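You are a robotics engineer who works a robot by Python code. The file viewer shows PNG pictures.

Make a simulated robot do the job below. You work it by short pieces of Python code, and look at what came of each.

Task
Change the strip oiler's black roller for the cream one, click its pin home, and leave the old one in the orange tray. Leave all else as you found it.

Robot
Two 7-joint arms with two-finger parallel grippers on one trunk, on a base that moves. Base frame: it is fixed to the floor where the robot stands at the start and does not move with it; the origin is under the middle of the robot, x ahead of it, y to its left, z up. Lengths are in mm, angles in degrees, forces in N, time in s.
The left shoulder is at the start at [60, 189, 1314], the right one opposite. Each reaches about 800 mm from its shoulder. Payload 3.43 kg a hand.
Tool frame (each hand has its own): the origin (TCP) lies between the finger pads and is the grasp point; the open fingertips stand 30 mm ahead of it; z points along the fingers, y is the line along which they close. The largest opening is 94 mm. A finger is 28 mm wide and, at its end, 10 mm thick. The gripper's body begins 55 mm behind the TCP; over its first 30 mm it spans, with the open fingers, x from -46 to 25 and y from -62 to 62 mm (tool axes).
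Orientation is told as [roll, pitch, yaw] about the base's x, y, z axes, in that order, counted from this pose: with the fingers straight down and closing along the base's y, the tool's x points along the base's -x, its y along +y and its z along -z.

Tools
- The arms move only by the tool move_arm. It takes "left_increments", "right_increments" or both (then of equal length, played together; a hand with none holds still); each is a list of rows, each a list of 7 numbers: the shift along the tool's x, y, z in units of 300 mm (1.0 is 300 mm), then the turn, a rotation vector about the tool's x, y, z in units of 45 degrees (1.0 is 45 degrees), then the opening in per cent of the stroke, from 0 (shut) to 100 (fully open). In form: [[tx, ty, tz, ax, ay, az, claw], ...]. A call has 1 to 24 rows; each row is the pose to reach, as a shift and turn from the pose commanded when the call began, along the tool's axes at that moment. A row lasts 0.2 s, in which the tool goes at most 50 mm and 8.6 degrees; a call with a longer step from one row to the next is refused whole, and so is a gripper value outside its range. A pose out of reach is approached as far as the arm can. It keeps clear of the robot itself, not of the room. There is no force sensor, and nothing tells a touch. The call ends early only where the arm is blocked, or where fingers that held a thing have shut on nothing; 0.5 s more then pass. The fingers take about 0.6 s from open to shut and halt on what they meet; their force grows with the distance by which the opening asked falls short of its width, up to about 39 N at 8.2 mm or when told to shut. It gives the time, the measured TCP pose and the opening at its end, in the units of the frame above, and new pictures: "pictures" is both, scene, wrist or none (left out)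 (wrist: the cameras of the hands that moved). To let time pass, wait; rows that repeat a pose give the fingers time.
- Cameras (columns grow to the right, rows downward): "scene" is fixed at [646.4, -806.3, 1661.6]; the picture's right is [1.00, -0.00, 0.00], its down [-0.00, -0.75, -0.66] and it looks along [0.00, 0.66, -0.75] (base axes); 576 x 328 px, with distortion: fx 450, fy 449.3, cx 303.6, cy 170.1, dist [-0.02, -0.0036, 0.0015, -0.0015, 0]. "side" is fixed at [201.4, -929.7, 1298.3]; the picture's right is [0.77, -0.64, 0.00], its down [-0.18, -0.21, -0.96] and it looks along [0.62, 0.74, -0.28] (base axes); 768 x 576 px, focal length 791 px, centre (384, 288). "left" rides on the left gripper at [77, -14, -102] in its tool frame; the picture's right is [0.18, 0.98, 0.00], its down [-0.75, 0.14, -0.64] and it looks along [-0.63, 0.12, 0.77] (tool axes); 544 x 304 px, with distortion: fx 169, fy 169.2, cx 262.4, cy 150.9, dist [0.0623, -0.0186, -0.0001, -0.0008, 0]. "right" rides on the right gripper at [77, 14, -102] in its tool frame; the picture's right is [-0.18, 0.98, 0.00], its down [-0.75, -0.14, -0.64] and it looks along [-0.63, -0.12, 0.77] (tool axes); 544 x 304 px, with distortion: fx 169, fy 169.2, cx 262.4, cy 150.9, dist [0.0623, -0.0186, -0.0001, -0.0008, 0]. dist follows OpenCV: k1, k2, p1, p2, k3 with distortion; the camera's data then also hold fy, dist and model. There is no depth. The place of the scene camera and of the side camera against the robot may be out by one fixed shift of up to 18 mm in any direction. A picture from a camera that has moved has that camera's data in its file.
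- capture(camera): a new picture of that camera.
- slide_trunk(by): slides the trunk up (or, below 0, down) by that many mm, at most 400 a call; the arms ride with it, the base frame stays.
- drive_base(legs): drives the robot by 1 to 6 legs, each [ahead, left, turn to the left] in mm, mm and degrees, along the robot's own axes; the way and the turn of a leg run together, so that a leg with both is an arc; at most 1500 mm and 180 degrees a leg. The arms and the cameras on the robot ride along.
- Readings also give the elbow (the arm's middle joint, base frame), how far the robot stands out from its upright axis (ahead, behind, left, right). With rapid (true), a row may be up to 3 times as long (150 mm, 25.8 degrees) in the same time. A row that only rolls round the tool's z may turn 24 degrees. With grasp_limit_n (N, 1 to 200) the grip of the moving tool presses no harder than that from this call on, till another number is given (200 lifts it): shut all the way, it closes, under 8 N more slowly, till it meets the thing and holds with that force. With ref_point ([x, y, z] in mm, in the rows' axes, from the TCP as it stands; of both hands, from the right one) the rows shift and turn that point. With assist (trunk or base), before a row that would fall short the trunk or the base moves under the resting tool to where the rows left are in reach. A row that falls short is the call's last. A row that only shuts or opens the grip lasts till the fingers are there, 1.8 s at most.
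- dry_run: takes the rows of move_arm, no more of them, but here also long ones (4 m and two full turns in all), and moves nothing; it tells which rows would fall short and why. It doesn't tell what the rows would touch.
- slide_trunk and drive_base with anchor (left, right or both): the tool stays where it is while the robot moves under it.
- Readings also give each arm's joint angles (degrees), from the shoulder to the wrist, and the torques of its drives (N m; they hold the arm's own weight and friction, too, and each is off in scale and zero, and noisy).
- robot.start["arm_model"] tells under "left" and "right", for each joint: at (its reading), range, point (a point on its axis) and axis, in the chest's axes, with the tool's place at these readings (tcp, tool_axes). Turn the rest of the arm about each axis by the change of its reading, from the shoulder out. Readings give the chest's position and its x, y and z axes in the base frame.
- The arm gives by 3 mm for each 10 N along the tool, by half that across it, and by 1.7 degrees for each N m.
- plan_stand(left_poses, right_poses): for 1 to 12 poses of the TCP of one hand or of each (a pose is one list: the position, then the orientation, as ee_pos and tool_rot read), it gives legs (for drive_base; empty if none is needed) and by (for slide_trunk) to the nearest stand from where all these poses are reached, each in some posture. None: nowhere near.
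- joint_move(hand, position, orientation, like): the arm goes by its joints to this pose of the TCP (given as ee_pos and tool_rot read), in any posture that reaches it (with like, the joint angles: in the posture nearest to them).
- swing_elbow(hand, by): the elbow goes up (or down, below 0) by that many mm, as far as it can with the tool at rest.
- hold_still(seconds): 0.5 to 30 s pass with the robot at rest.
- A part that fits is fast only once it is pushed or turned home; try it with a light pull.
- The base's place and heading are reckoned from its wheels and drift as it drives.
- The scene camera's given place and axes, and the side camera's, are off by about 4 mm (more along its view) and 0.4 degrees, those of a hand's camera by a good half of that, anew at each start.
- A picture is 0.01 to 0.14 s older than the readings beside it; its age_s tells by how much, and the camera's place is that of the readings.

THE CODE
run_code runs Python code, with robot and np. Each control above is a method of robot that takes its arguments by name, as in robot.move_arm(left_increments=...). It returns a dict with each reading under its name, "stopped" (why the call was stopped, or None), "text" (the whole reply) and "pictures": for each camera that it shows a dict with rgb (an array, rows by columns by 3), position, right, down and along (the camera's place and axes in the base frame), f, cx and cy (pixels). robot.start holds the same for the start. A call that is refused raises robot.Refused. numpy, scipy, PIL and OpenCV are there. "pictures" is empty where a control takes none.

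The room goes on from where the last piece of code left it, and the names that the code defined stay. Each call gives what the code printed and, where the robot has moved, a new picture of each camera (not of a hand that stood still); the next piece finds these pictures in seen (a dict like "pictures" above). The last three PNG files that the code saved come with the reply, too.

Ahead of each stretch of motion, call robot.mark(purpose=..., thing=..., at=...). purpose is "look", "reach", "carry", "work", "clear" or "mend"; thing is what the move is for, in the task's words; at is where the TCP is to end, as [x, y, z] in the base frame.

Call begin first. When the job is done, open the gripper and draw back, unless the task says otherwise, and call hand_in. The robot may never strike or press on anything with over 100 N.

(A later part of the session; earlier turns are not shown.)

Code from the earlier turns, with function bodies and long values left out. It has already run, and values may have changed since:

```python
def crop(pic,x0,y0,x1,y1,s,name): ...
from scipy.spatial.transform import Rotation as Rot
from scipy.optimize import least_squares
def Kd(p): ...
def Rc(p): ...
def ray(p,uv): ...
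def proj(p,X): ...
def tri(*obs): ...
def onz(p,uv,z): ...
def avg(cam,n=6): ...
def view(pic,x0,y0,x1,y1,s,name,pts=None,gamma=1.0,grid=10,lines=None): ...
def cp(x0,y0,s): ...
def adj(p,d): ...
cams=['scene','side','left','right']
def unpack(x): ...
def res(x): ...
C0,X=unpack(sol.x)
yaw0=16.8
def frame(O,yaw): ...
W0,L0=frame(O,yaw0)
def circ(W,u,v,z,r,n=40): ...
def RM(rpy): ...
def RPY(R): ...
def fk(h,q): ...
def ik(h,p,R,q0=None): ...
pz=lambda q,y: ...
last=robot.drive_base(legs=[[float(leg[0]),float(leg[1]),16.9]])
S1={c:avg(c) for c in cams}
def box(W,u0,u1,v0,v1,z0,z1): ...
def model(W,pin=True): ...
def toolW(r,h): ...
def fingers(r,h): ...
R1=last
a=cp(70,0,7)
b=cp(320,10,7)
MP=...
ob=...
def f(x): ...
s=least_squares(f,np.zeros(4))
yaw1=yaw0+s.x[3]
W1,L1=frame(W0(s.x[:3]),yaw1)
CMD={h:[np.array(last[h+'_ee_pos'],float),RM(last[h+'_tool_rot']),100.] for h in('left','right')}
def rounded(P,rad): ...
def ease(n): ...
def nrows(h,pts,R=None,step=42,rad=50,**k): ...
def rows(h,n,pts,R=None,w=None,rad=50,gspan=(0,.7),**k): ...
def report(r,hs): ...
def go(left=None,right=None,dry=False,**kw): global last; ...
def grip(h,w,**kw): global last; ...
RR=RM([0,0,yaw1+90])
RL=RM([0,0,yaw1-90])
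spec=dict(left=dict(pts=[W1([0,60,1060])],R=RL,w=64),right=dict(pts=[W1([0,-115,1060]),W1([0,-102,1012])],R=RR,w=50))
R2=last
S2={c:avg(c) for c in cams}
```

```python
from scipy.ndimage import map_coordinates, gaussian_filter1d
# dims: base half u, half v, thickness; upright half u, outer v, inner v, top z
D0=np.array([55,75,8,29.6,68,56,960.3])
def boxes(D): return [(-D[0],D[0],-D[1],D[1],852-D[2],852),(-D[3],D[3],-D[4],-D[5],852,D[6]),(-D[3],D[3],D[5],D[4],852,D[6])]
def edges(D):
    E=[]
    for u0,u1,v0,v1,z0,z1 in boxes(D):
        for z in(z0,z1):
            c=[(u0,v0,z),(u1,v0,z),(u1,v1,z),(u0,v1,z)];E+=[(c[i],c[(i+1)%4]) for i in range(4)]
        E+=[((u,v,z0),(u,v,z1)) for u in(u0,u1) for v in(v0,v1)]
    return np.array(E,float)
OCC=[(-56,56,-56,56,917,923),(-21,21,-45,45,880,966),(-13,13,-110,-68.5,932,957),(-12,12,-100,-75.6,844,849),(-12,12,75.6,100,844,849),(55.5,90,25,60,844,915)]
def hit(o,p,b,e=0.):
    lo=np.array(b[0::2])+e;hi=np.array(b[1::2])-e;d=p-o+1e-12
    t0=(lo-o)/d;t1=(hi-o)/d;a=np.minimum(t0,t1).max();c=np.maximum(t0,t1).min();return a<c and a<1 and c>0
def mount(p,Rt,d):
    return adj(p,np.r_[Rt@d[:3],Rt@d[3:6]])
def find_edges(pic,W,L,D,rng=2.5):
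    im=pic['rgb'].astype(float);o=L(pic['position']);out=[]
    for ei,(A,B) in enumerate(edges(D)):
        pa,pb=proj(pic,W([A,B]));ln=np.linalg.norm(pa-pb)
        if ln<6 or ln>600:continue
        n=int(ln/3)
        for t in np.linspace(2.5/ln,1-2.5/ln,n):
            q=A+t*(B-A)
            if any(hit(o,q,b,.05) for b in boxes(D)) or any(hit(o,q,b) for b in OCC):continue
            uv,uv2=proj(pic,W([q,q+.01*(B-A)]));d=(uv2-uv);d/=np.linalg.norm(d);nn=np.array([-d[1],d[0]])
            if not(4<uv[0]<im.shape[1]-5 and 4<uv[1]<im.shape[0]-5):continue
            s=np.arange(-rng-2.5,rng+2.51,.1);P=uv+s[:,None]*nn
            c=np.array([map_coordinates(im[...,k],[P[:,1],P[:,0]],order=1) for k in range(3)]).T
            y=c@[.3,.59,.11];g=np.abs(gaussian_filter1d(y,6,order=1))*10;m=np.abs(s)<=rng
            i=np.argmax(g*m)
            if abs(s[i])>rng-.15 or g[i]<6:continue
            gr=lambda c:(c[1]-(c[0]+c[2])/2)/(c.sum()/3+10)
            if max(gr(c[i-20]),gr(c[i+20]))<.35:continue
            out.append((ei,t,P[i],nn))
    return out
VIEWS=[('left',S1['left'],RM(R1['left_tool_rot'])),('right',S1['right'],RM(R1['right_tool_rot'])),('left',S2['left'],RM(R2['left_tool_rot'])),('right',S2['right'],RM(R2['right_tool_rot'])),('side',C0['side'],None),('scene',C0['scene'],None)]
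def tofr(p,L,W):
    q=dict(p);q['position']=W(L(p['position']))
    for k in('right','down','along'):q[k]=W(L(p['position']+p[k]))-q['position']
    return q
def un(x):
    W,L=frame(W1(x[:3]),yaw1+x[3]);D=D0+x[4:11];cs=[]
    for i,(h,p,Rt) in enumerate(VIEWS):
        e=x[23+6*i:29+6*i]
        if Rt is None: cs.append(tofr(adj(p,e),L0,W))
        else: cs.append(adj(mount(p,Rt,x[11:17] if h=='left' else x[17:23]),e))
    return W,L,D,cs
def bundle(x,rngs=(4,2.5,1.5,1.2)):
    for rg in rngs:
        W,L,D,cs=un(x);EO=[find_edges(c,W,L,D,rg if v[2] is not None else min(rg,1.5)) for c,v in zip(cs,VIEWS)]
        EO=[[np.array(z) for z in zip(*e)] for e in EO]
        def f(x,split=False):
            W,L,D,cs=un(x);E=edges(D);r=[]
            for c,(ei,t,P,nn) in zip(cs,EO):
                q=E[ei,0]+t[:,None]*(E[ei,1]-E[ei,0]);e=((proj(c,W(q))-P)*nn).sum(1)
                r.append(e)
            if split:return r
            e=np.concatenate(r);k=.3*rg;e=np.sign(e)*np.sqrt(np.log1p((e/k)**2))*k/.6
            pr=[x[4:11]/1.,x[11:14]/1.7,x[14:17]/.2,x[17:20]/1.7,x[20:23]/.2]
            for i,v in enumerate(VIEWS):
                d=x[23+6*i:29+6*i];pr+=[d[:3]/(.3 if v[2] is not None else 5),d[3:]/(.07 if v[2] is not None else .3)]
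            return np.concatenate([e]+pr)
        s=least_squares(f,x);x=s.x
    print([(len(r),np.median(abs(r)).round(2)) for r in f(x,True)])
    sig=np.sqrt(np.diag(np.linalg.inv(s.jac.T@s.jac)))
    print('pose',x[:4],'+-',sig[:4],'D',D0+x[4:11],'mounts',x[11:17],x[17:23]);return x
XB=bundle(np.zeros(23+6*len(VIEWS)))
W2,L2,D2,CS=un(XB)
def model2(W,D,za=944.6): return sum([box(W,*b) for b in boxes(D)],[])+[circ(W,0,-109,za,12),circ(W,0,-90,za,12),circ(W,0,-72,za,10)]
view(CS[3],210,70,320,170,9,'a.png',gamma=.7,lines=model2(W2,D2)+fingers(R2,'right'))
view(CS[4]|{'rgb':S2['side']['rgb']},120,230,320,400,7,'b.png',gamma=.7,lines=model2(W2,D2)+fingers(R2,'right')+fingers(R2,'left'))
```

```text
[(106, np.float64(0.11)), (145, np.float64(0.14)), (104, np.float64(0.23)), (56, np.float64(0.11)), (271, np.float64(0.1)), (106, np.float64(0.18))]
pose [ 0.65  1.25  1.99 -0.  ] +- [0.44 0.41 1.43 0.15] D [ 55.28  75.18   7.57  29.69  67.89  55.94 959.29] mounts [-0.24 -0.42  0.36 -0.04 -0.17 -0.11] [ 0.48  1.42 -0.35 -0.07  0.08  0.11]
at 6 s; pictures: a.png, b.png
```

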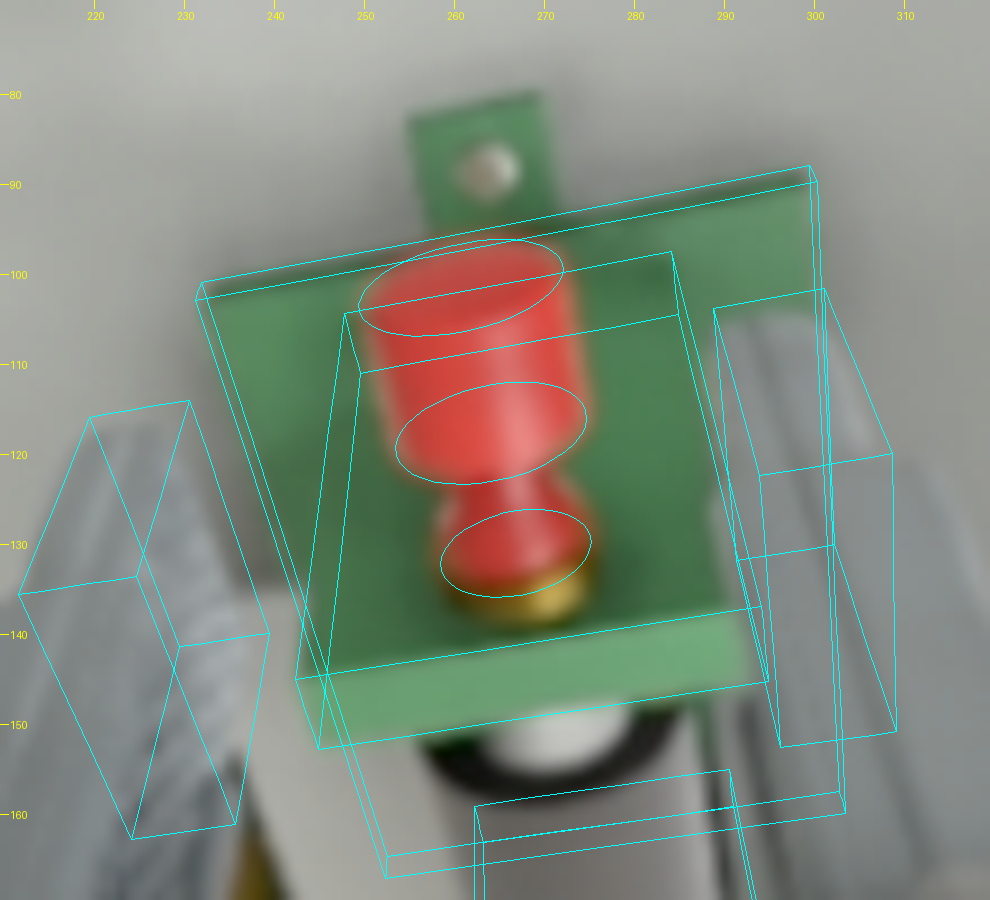

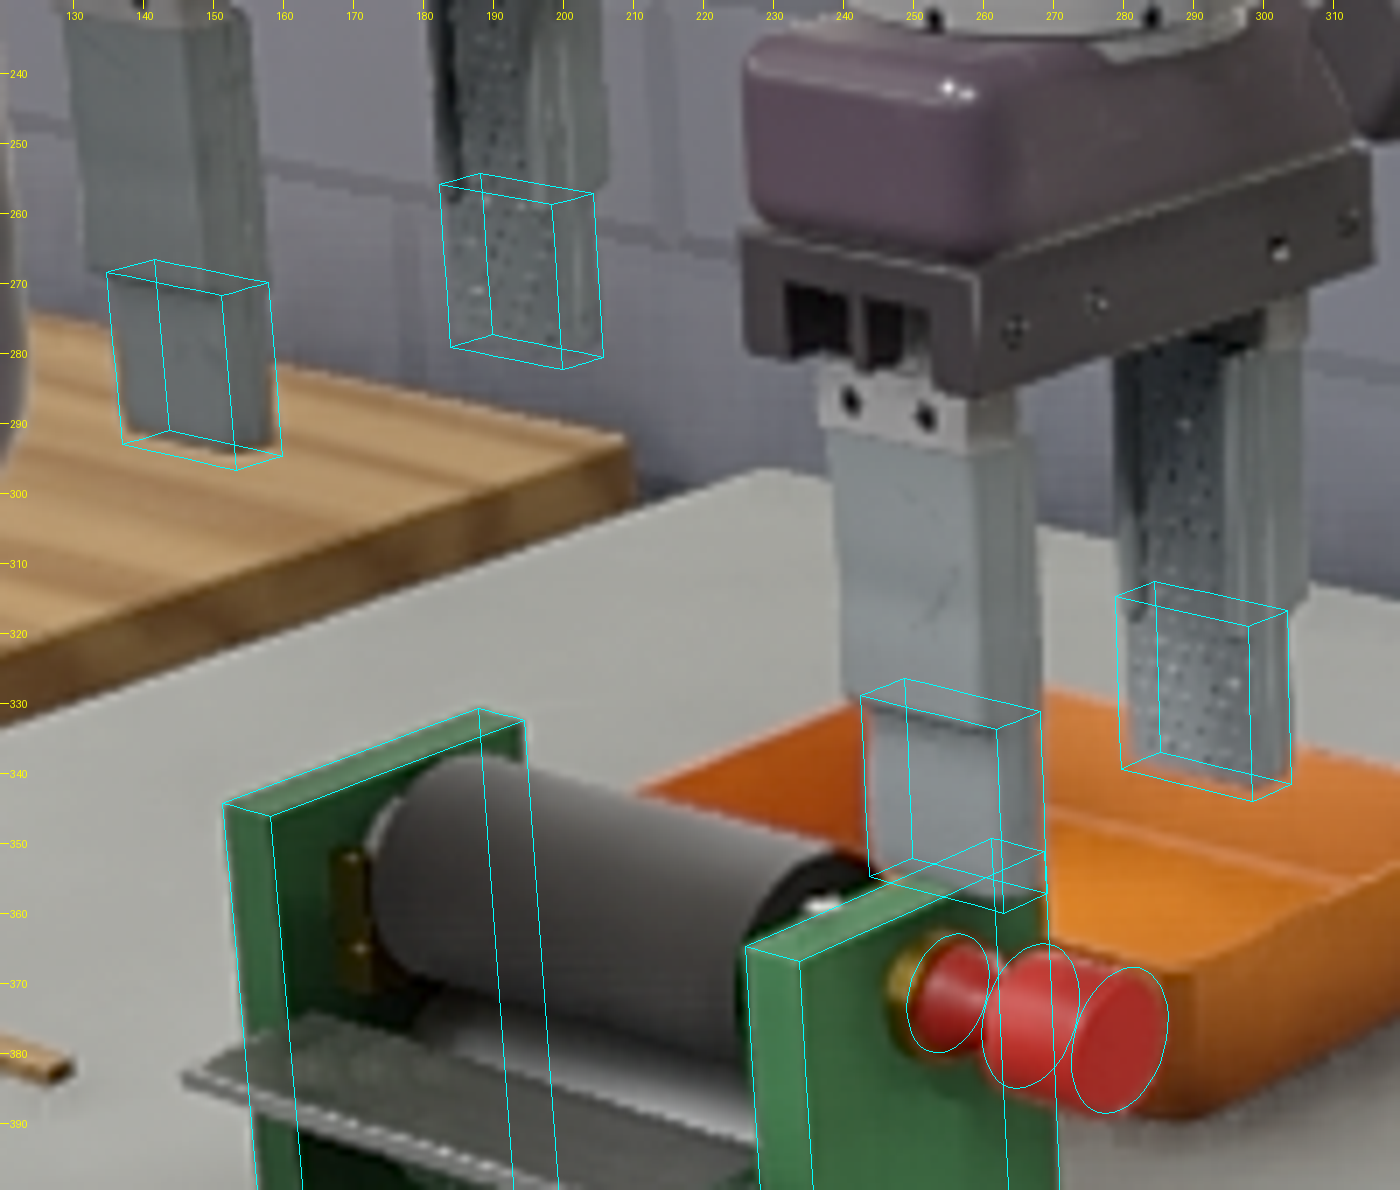

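```python
Wold,Lold=W1,L1
O3=W2([0,0,-1.3]);yaw1=yaw1+XB[3]
W1,L1=frame(O3,yaw1)
SIDE=tofr(CS[4],L2,W1);SCENE=tofr(CS[5],L2,W1)
MNT={'left':XB[11:17].copy(),'right':XB[17:23].copy()}
for h in MNT:MNT[h][2]+=1.3
def snap(cs=cams):
    out={}
    for c in cs:
        p=avg(c,4)
        if c=='side':out[c]=SIDE|{'rgb':p['rgb']}
        elif c=='scene':out[c]=SCENE|{'rgb':p['rgb']}
        else: out[c]=mount(p,RM(last[c+'_tool_rot']),MNT[c])
    return out
robot.mark(purpose='reach',thing="pin",at=W1([0,-99.5,958]).round().tolist())
go(right=dict(pts=[W1([-0.3,-99.3,958])],w=40,step=24))
grip('right',0)
R3=last;S3=snap()
view(S3['right'],190,70,360,190,7,'a.png',gamma=.7,lines=model2(W1,D2)[-3:])
view(S3['side'],200,300,330,410,8,'b.png',gamma=.7)
```

```text
t 7.2 stopped None
right loc [ -0.03 -99.27 957.61] cmd [ -0.3 -99.3 958. ] rot [0.2, -0.2, 106.1] w 40.4 q [-14.6, 45.4, 28.8, 99.7, 1.8, 6.0, -76.6] tau [0.01, -13.37, -6.58, -1.65, 0.03, 0.01, -0.03]
t 7.8 stopped None
right loc [   0.49 -100.36  957.61] cmd [ -0.3 -99.3 958. ] rot [0.3, -0.2, 106.1] w 22.5 q [-14.5, 45.3, 28.8, 99.7, 1.8, 6.2, -76.8] tau [-0.34, -13.31, -7.54, -2.76, 0.07, -0.26, 0.01]
at 8 s; pictures: scene, right, side, a.png, b.png
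```

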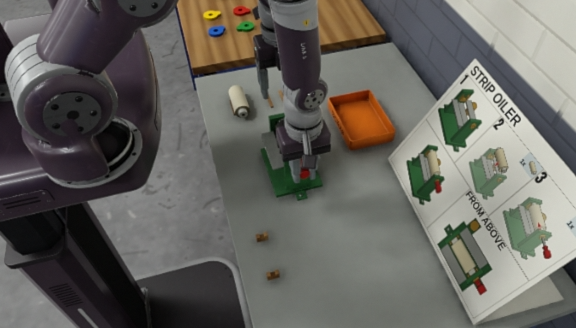

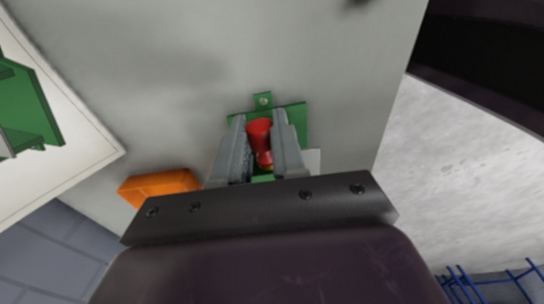

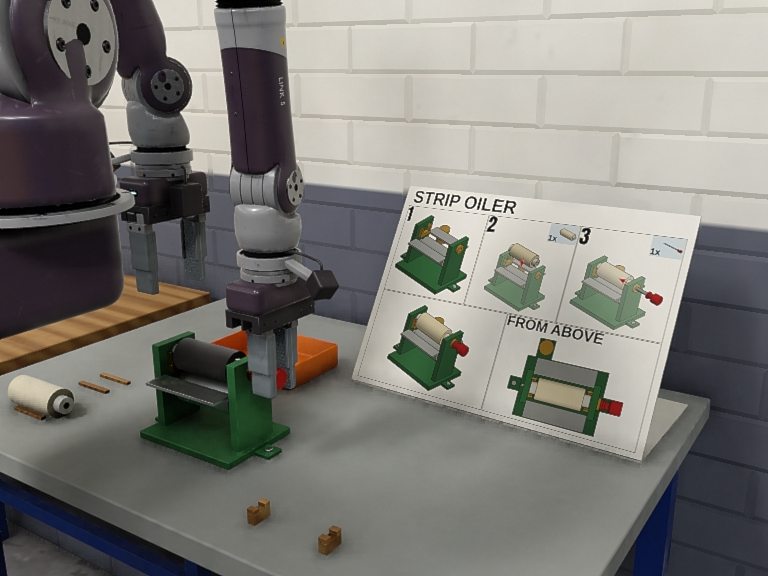

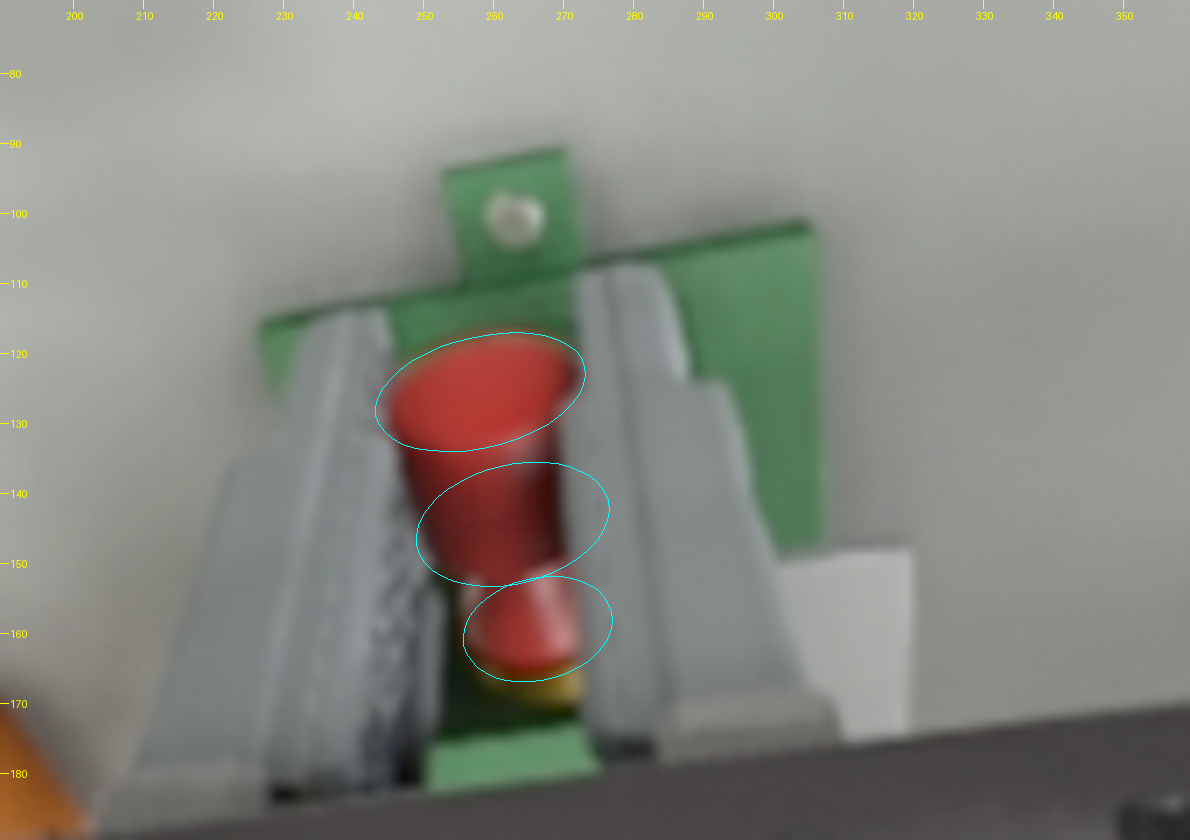

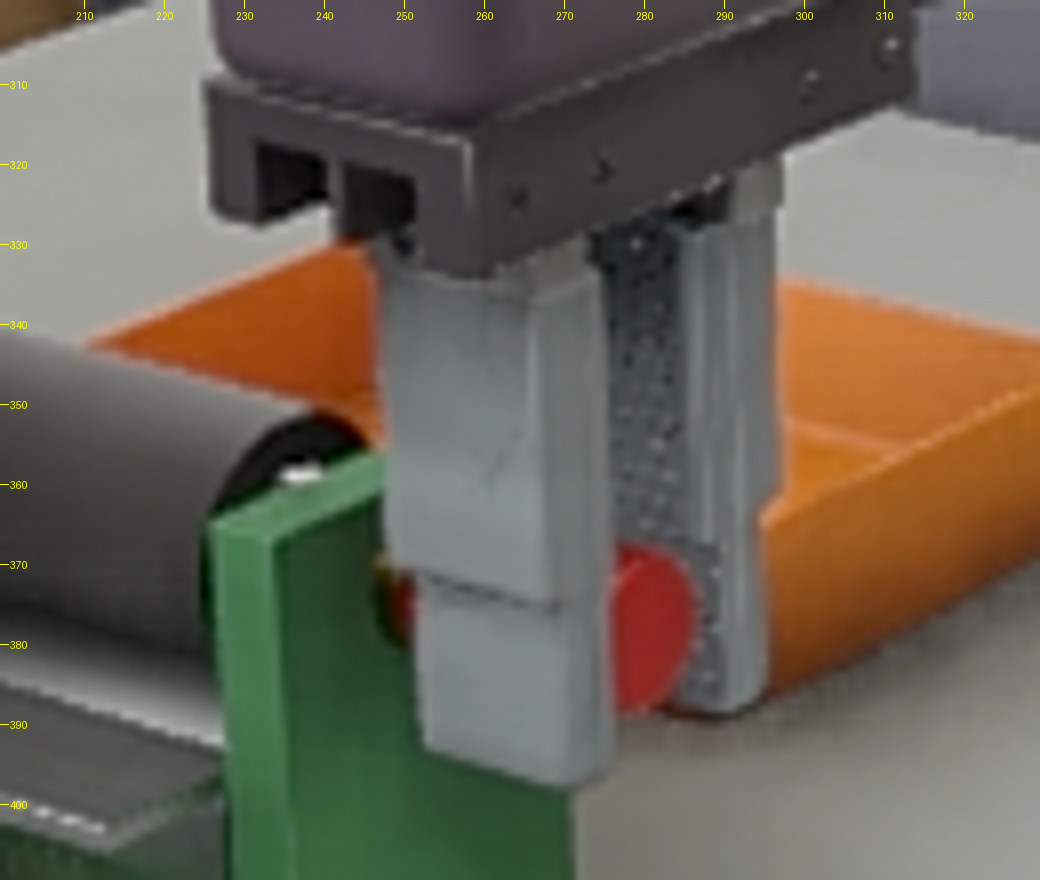

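```python
print('tip',L2(tri((CS[0],cp(70,0,7)(1092,408)),(CS[2],cp(170,20,6)(570,332)))[0]), L2(onz(CS[2],cp(170,20,6)(570,332),W2([0,0,944.3])[2])))
robot.mark(purpose='work',thing="pin",at=W1([0,-135,958]).round().tolist())
go(right=dict(pts=[W1([0,-135,958])],step=10))
S4=snap()
view(S4['right'],190,70,360,190,7,'a.png',gamma=.7)
view(S4['side'],150,300,350,410,7,'b.png',gamma=.7)
view(S4['left'],200,50,330,180,7,'c.png',gamma=.7)
```

```text
tip [ -0.8   72.47 944.21] [ -0.75  72.37 944.3 ]
t 9.3 stopped None
right loc [   1.11 -130.97  958.91] cmd [  -0. -135.  958.] rot [0.2, -0.2, 106.5] w 22.5 q [-8.8, 44.4, 30.1, 100.4, 3.6, 5.2, -84.5] tau [4.02, -14.1, -7.46, -2.47, -0.05, -0.51, 0.07]
at 9 s; pictures: scene, right, side, a.png, b.png, c.png
```

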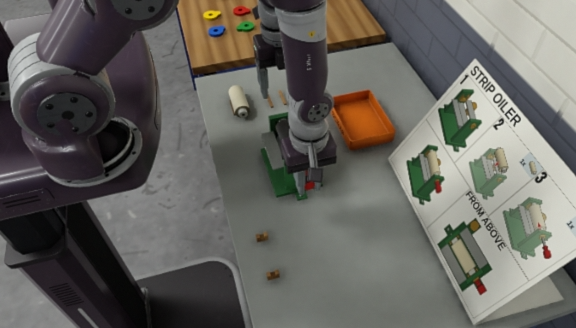

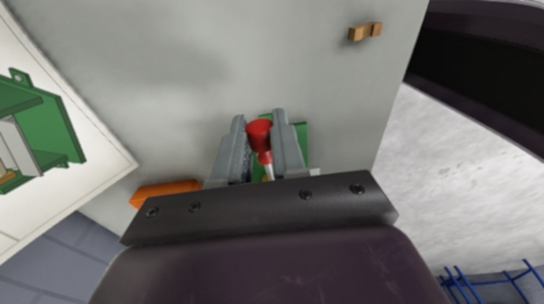

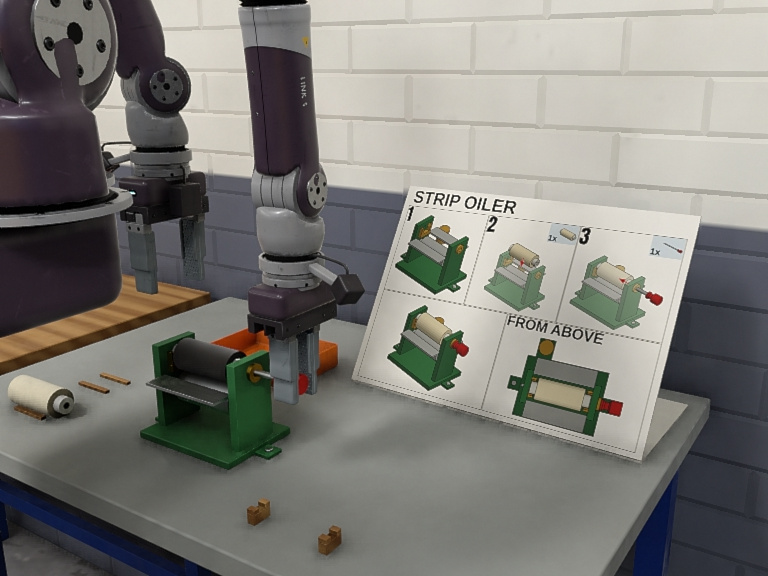

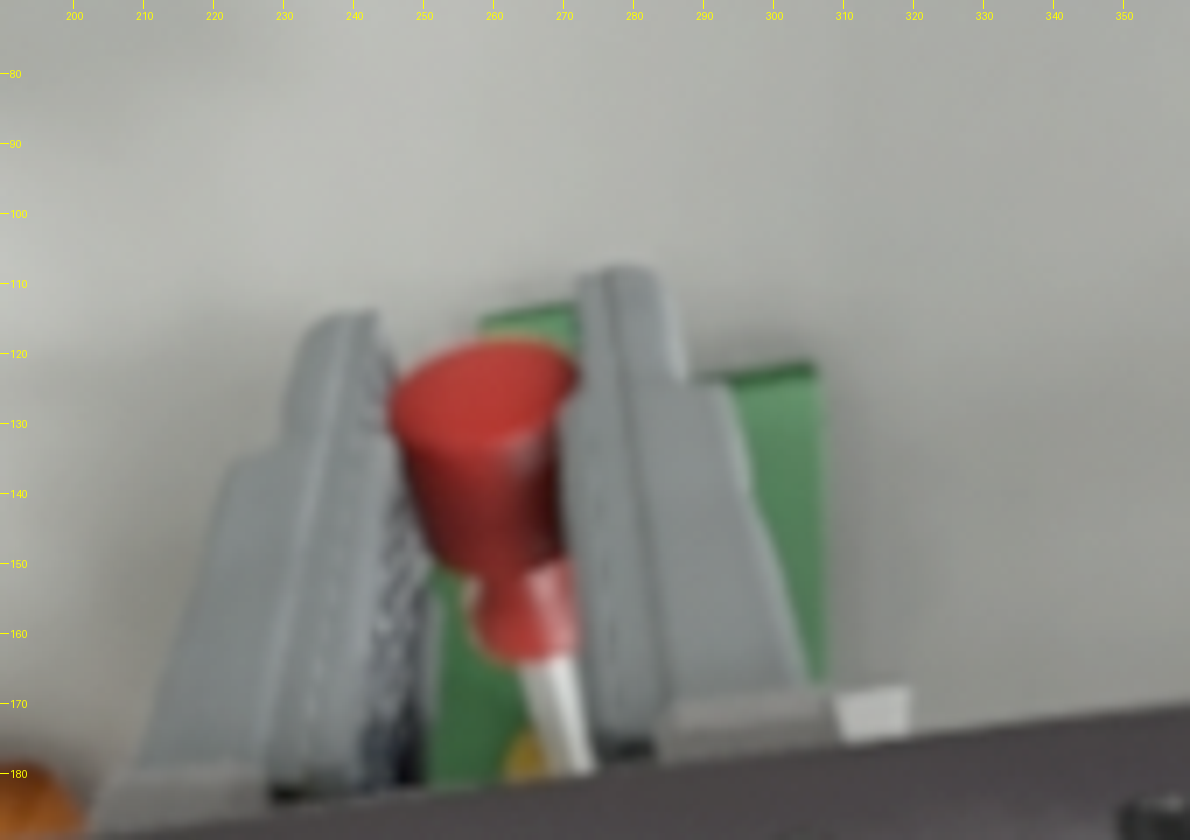

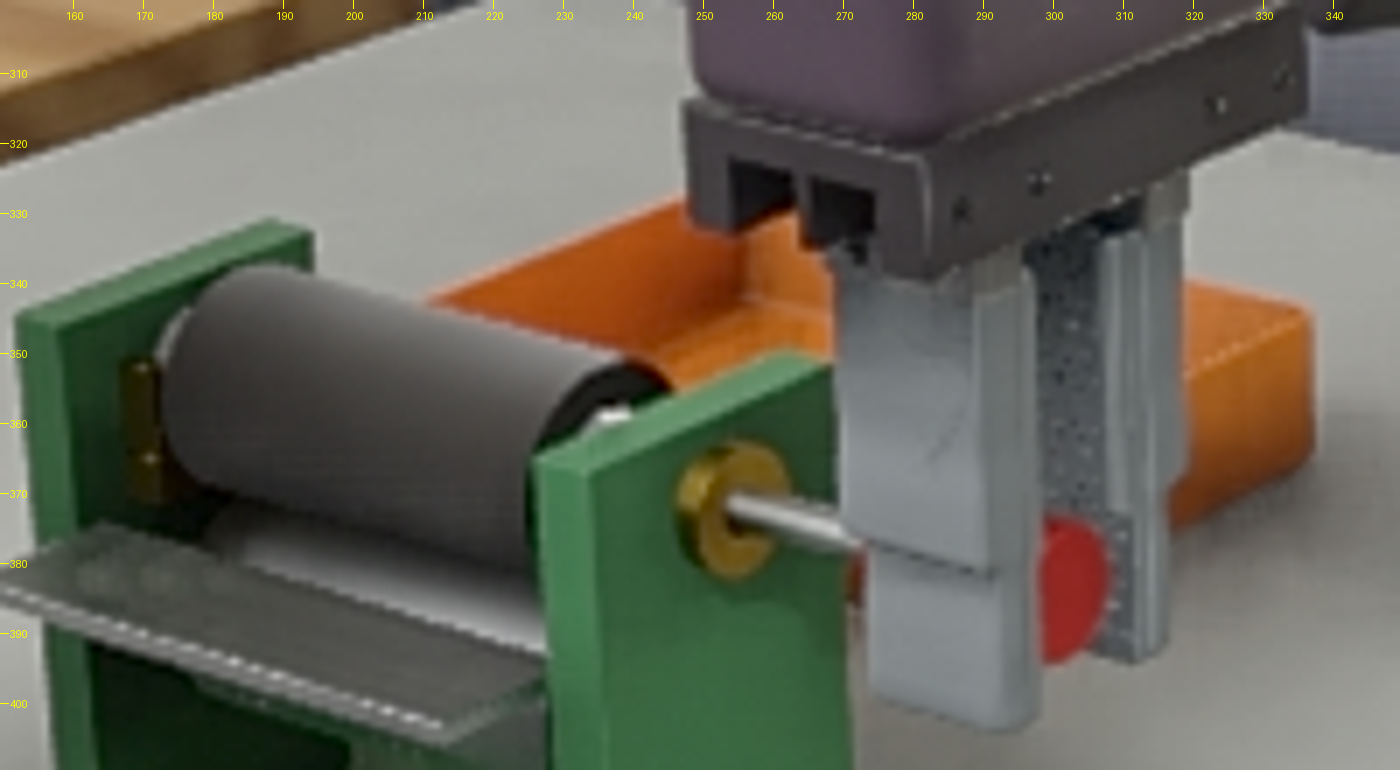

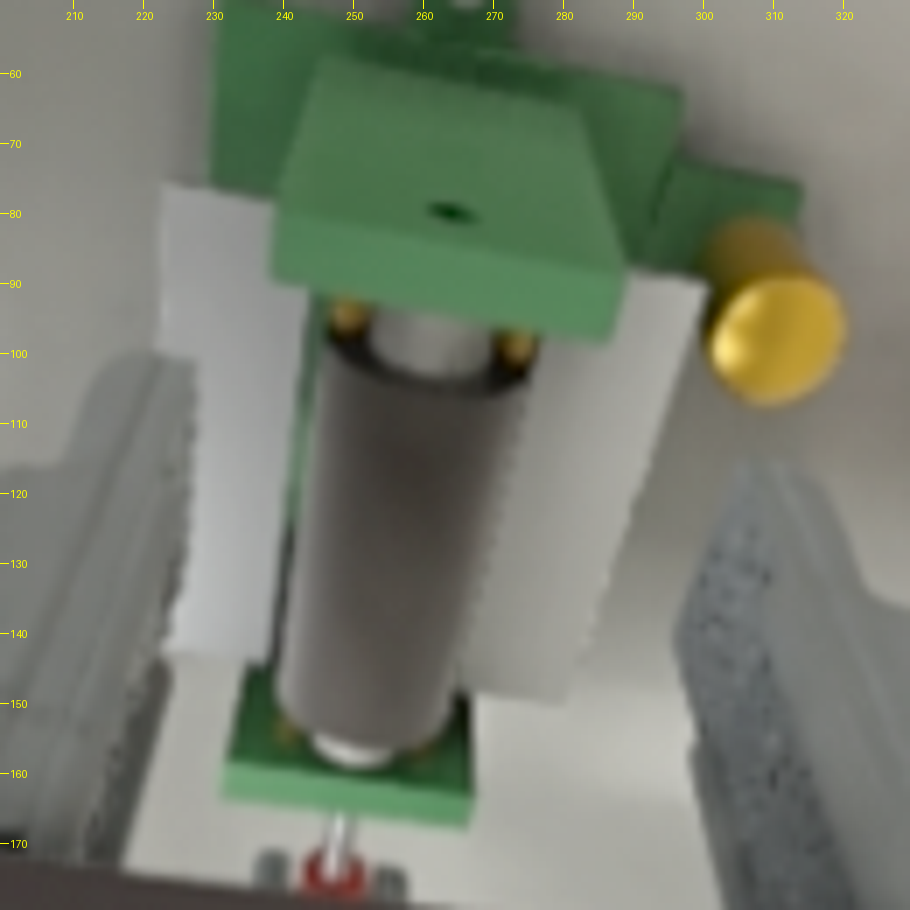

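```python
print(last['text']);print(R3['text'])
r=robot.capture(camera='right');print(r.keys(), L1(r['pictures']['right']['position']),L1(S3['right']['position']),L1(S4['right']['position']))
def wrench(h,q,dt):
    p,R,_=fk(h,q);J=[]
    for i in range(7):
        q2=np.array(q,float);q2[i]+=.01;p2,R2_,_=fk(h,q2);J.append(np.r_[(p2-p)/1000,Rot.from_matrix(R2_@R.T).as_rotvec()]/np.radians(.01))
    J=np.array(J);sg=np.array([.4,.5,.4,.3,.05,.05,.04])
    A=np.vstack([J/sg[:,None],np.diag([1/30]*3+[1/.3]*3)]);return np.linalg.lstsq(A,np.r_[np.array(dt)/sg,np.zeros(6)],rcond=None)[0]
tau0=np.array([0.01,-13.37,-6.58,-1.65,0.03,0.01,-0.03])
for r in(R3,last):print(wrench('right',r['right_joint angles'],np.array(r['right_joint torques'])-tau0))
R4=last
```

```text
time: 9.3
left_ee_pos: [589.8, -52.5, 1064.2]
left_tool_rot: [-0.2, -0.1, -73.5]
left_gripper_width: 64.1
left_joint angles: [-22.3, 29.7, 26.0, 104.0, 0.2, 20.3, -68.2]
left_joint torques: [0.64, -11.43, -6.57, -3.8, 0.0, -0.21, 0.04]
left_elbow: [463.5, -39.4, 1512.7]
right_ee_pos: [644.6, -234.7, 964.5]
right_tool_rot: [0.2, -0.2, 106.5]
right_gripper_width: 22.5
right_joint angles: [-8.8, 44.4, 30.1, 100.4, 3.6, 5.2, -84.5]
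right_joint torques: [4.02, -14.1, -7.46, -2.47, -0.05, -0.51, 0.07]
right_elbow: [589.0, -266.6, 1438.2]
right joints allow a turn about the tool's z of: [290.0, -90.0]
trunk travel left (down, up): [-886.0, 104.0]
robot x, y, heading: [234.5, -217.1, 16.6]
stands out: [442.0, 243.0, 276.0, 262.0]
chest position: [235.0, -214.6, 1313.5]
chest axes: [[0.9578, 0.2874, -0.0014], [-0.2874, 0.9578, -0.0013], [0.001, 0.0016, 1.0]]
time: 7.8
left_ee_pos: [590.8, -55.5, 1064.1]
left_tool_rot: [-0.2, 0.0, -73.5]
left_gripper_width: 64.1
left_joint angles: [-22.3, 29.7, 26.0, 104.0, 0.2, 20.3, -68.1]
left_joint torques: [0.75, -11.06, -6.63, -3.97, 0.0, -0.21, 0.02]
left_elbow: [463.5, -39.4, 1512.7]
right_ee_pos: [635.4, -205.5, 963.2]
right_tool_rot: [0.3, -0.2, 106.1]
right_gripper_width: 22.5
right_joint angles: [-14.5, 45.3, 28.8, 99.7, 1.8, 6.2, -76.8]
right_joint torques: [-0.34, -13.31, -7.54, -2.76, 0.07, -0.26, 0.01]
right_elbow: [580.6, -238.7, 1434.7]
right joints allow a turn about the tool's z of: [250.0, -100.0]
trunk travel left (down, up): [-886.0, 104.0]
robot x, y, heading: [234.4, -217.1, 16.6]
stands out: [442.0, 243.0, 274.0, 269.0]
chest position: [234.5, -216.4, 1314.1]
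chest axes: [[0.9578, 0.2873, -0.0015], [-0.2873, 0.9578, 0.0004], [0.0016, 0.0, 1.0]]
dict_keys(['stopped', 'text', 'taken', 'pictures']) [ -13.88 -207.44 1060.51] [ -15.88 -177.1  1059.37] [ -15.3  -207.91 1059.57]
[ 2.46  1.7  -1.24 -0.1   0.27 -0.03]
[  3.44 -11.16   0.32   0.06  -0.02  -0.11]
at 9 s; pictures: none, as the robot has not moved
```

```python
robot.mark(purpose='work',thing="pin",at=W1([0,-235,958]).round().tolist())
go(right=dict(pts=[W1([-0.7,-234.5,958])],step=15))
R5=last;S5=snap()
dv=L1(last['right_ee_pos'])[1]+100.2
def pinl(dv): return [circ(W1,0,-109+dv,944.4,12),circ(W1,0,-72+dv,944.4,9.5),circ(W1,0,-72,944.4,3),circ(W1,0,72.4+dv,944.4,1)]
print('tip v',72.4+dv)
view(S5['right'],190,70,360,190,7,'a.png',gamma=.7)
view(S5['side'],150,320,400,430,6,'b.png',gamma=.7,lines=pinl(dv))
view(S5['left'],200,50,330,180,7,'c.png',gamma=.7)
```

```text
t 11.6 stopped None
right loc [   1.53 -234.87  958.81] cmd [  -0.7 -234.5  958. ] rot [0.1, -0.2, 106.2] w 22.5 q [8.7, 43.3, 31.5, 99.9, 1.7, 5.3, -99.9] tau [-0.23, -12.36, -7.09, -1.83, -0.09, 0.04, 0.01]
tip v -62.27187138581283
at 12 s; pictures: scene, right, side, a.png, b.png, c.png
```

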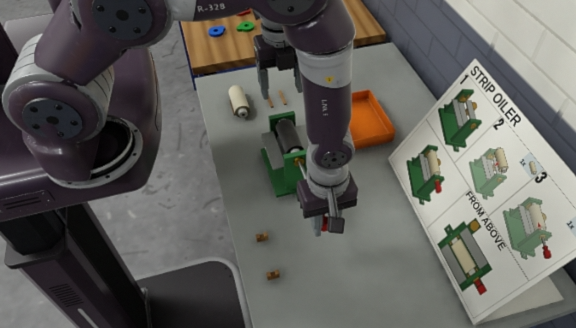

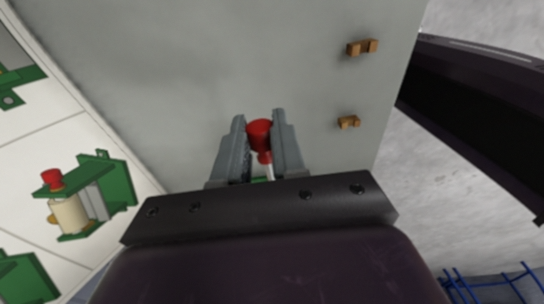

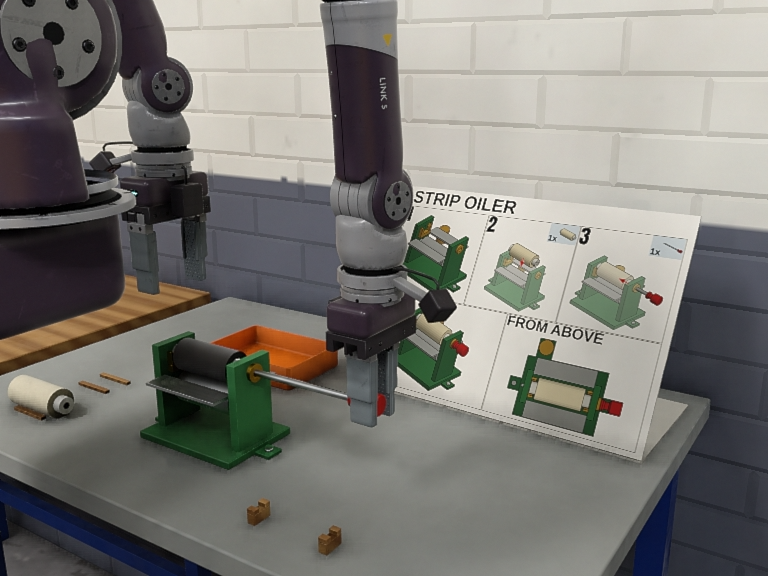

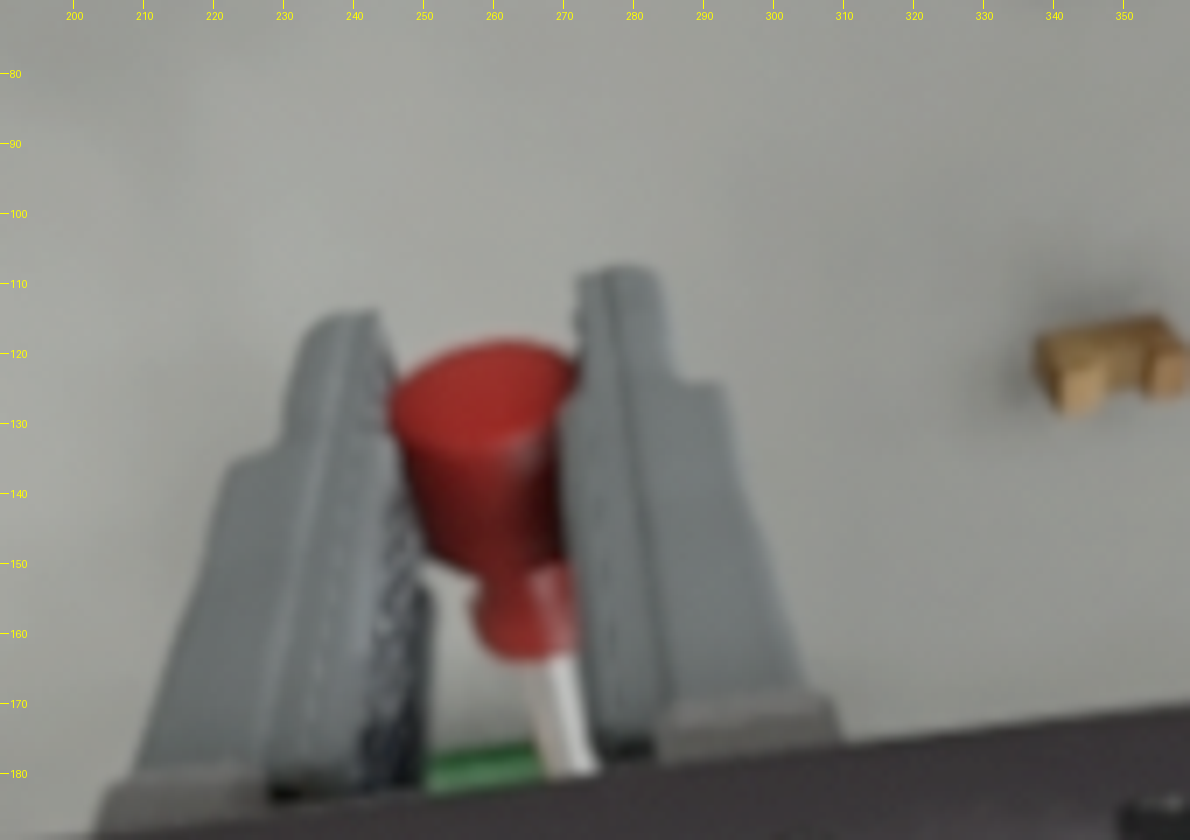

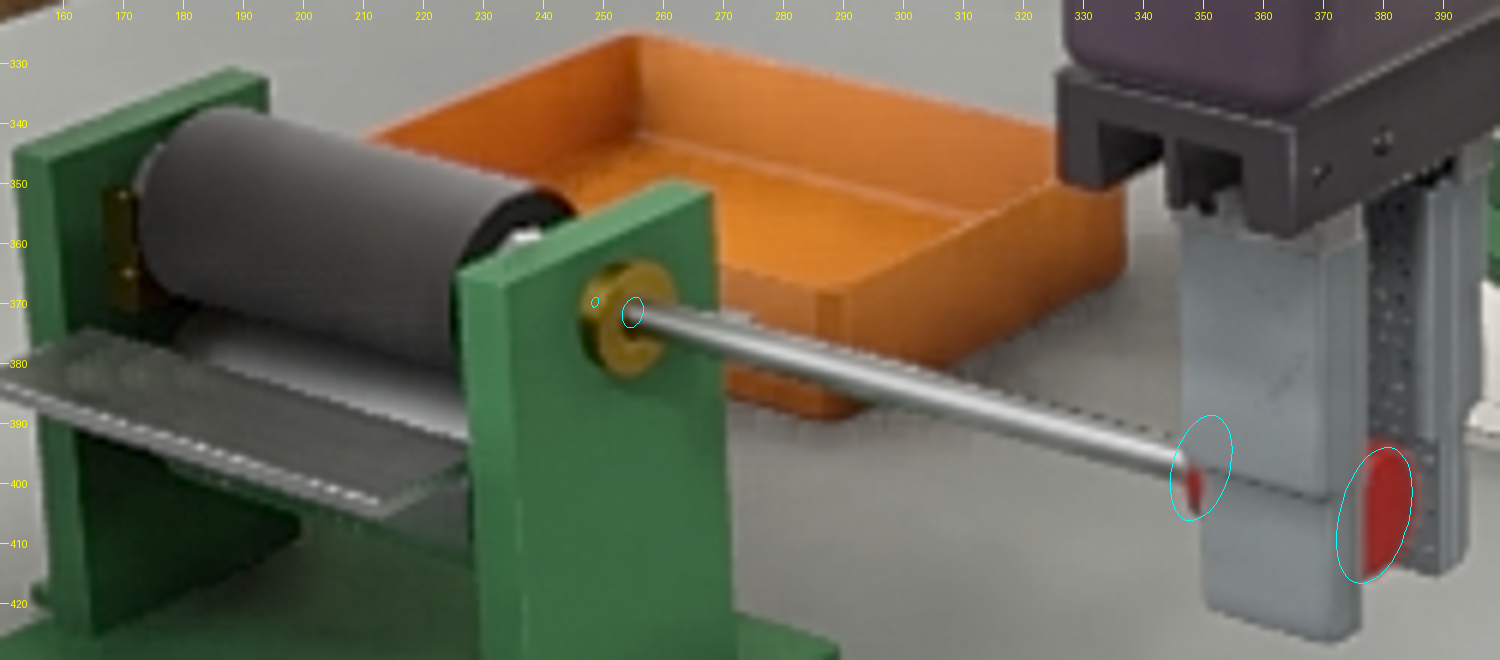

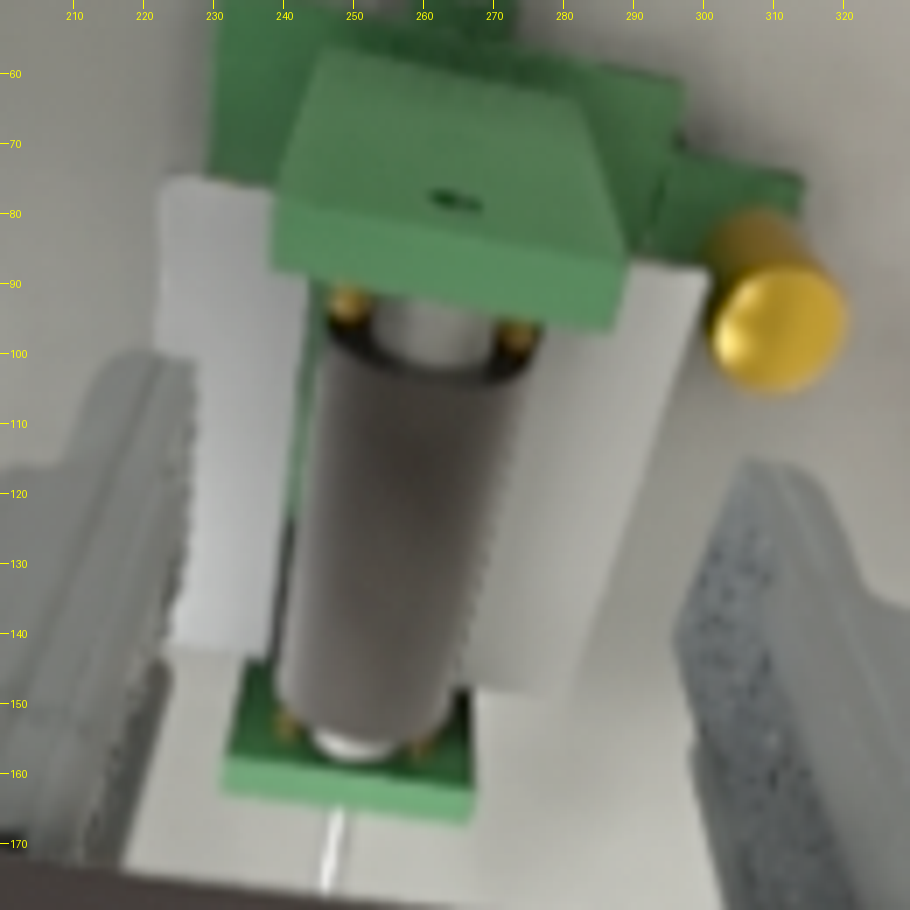

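```python
print([L1(r['left_ee_pos']) for r in(R2,R3,R5)])
CMD['left'][0]=np.mean([r['left_ee_pos'] for r in(R2,R3,R5)],0)
robot.mark(purpose='reach',thing="black roller",at=W1([0,0,959]).round().tolist())
go(left=dict(pts=[W1([0,-0.5,1020]),W1([0,-0.5,959])],w=58,step=32,rad=35))
R6=last;S6=snap()
def roller(W,u,v,z,r=19.5,hl=43,hh=54.5,hr=11.5): return [circ(W,u,v-hl,z,r),circ(W,u,v+hl,z,r),circ(W,u,v-hh,z,hr),circ(W,u,v+hh,z,hr)]
view(S6['left'],170,30,360,190,6,'a.png',gamma=.7,lines=roller(W1,0,0,944)+box(W1,*boxes(D2)[2])[4:8])
view(S6['side'],140,300,300,420,8,'b.png',gamma=.7,lines=roller(W1,0,0,944))
```

```text
[array([   0.11,   56.36, 1058.11]), array([  -0.16,   56.13, 1058.51]), array([   0.88,   56.14, 1057.81])]
t 13.8 stopped None
left loc [ -1.85   1.61 960.21] cmd [ -0.   -0.5 959. ] rot [0.0, 0.2, -73.6] w 58.2 q [-30.5, 47.5, 28.3, 90.4, -0.8, 13.8, -59.1] tau [0.91, -13.26, -6.48, -3.24, 0.11, -0.22, -0.02]
at 14 s; pictures: scene, left, side, a.png, b.png
```

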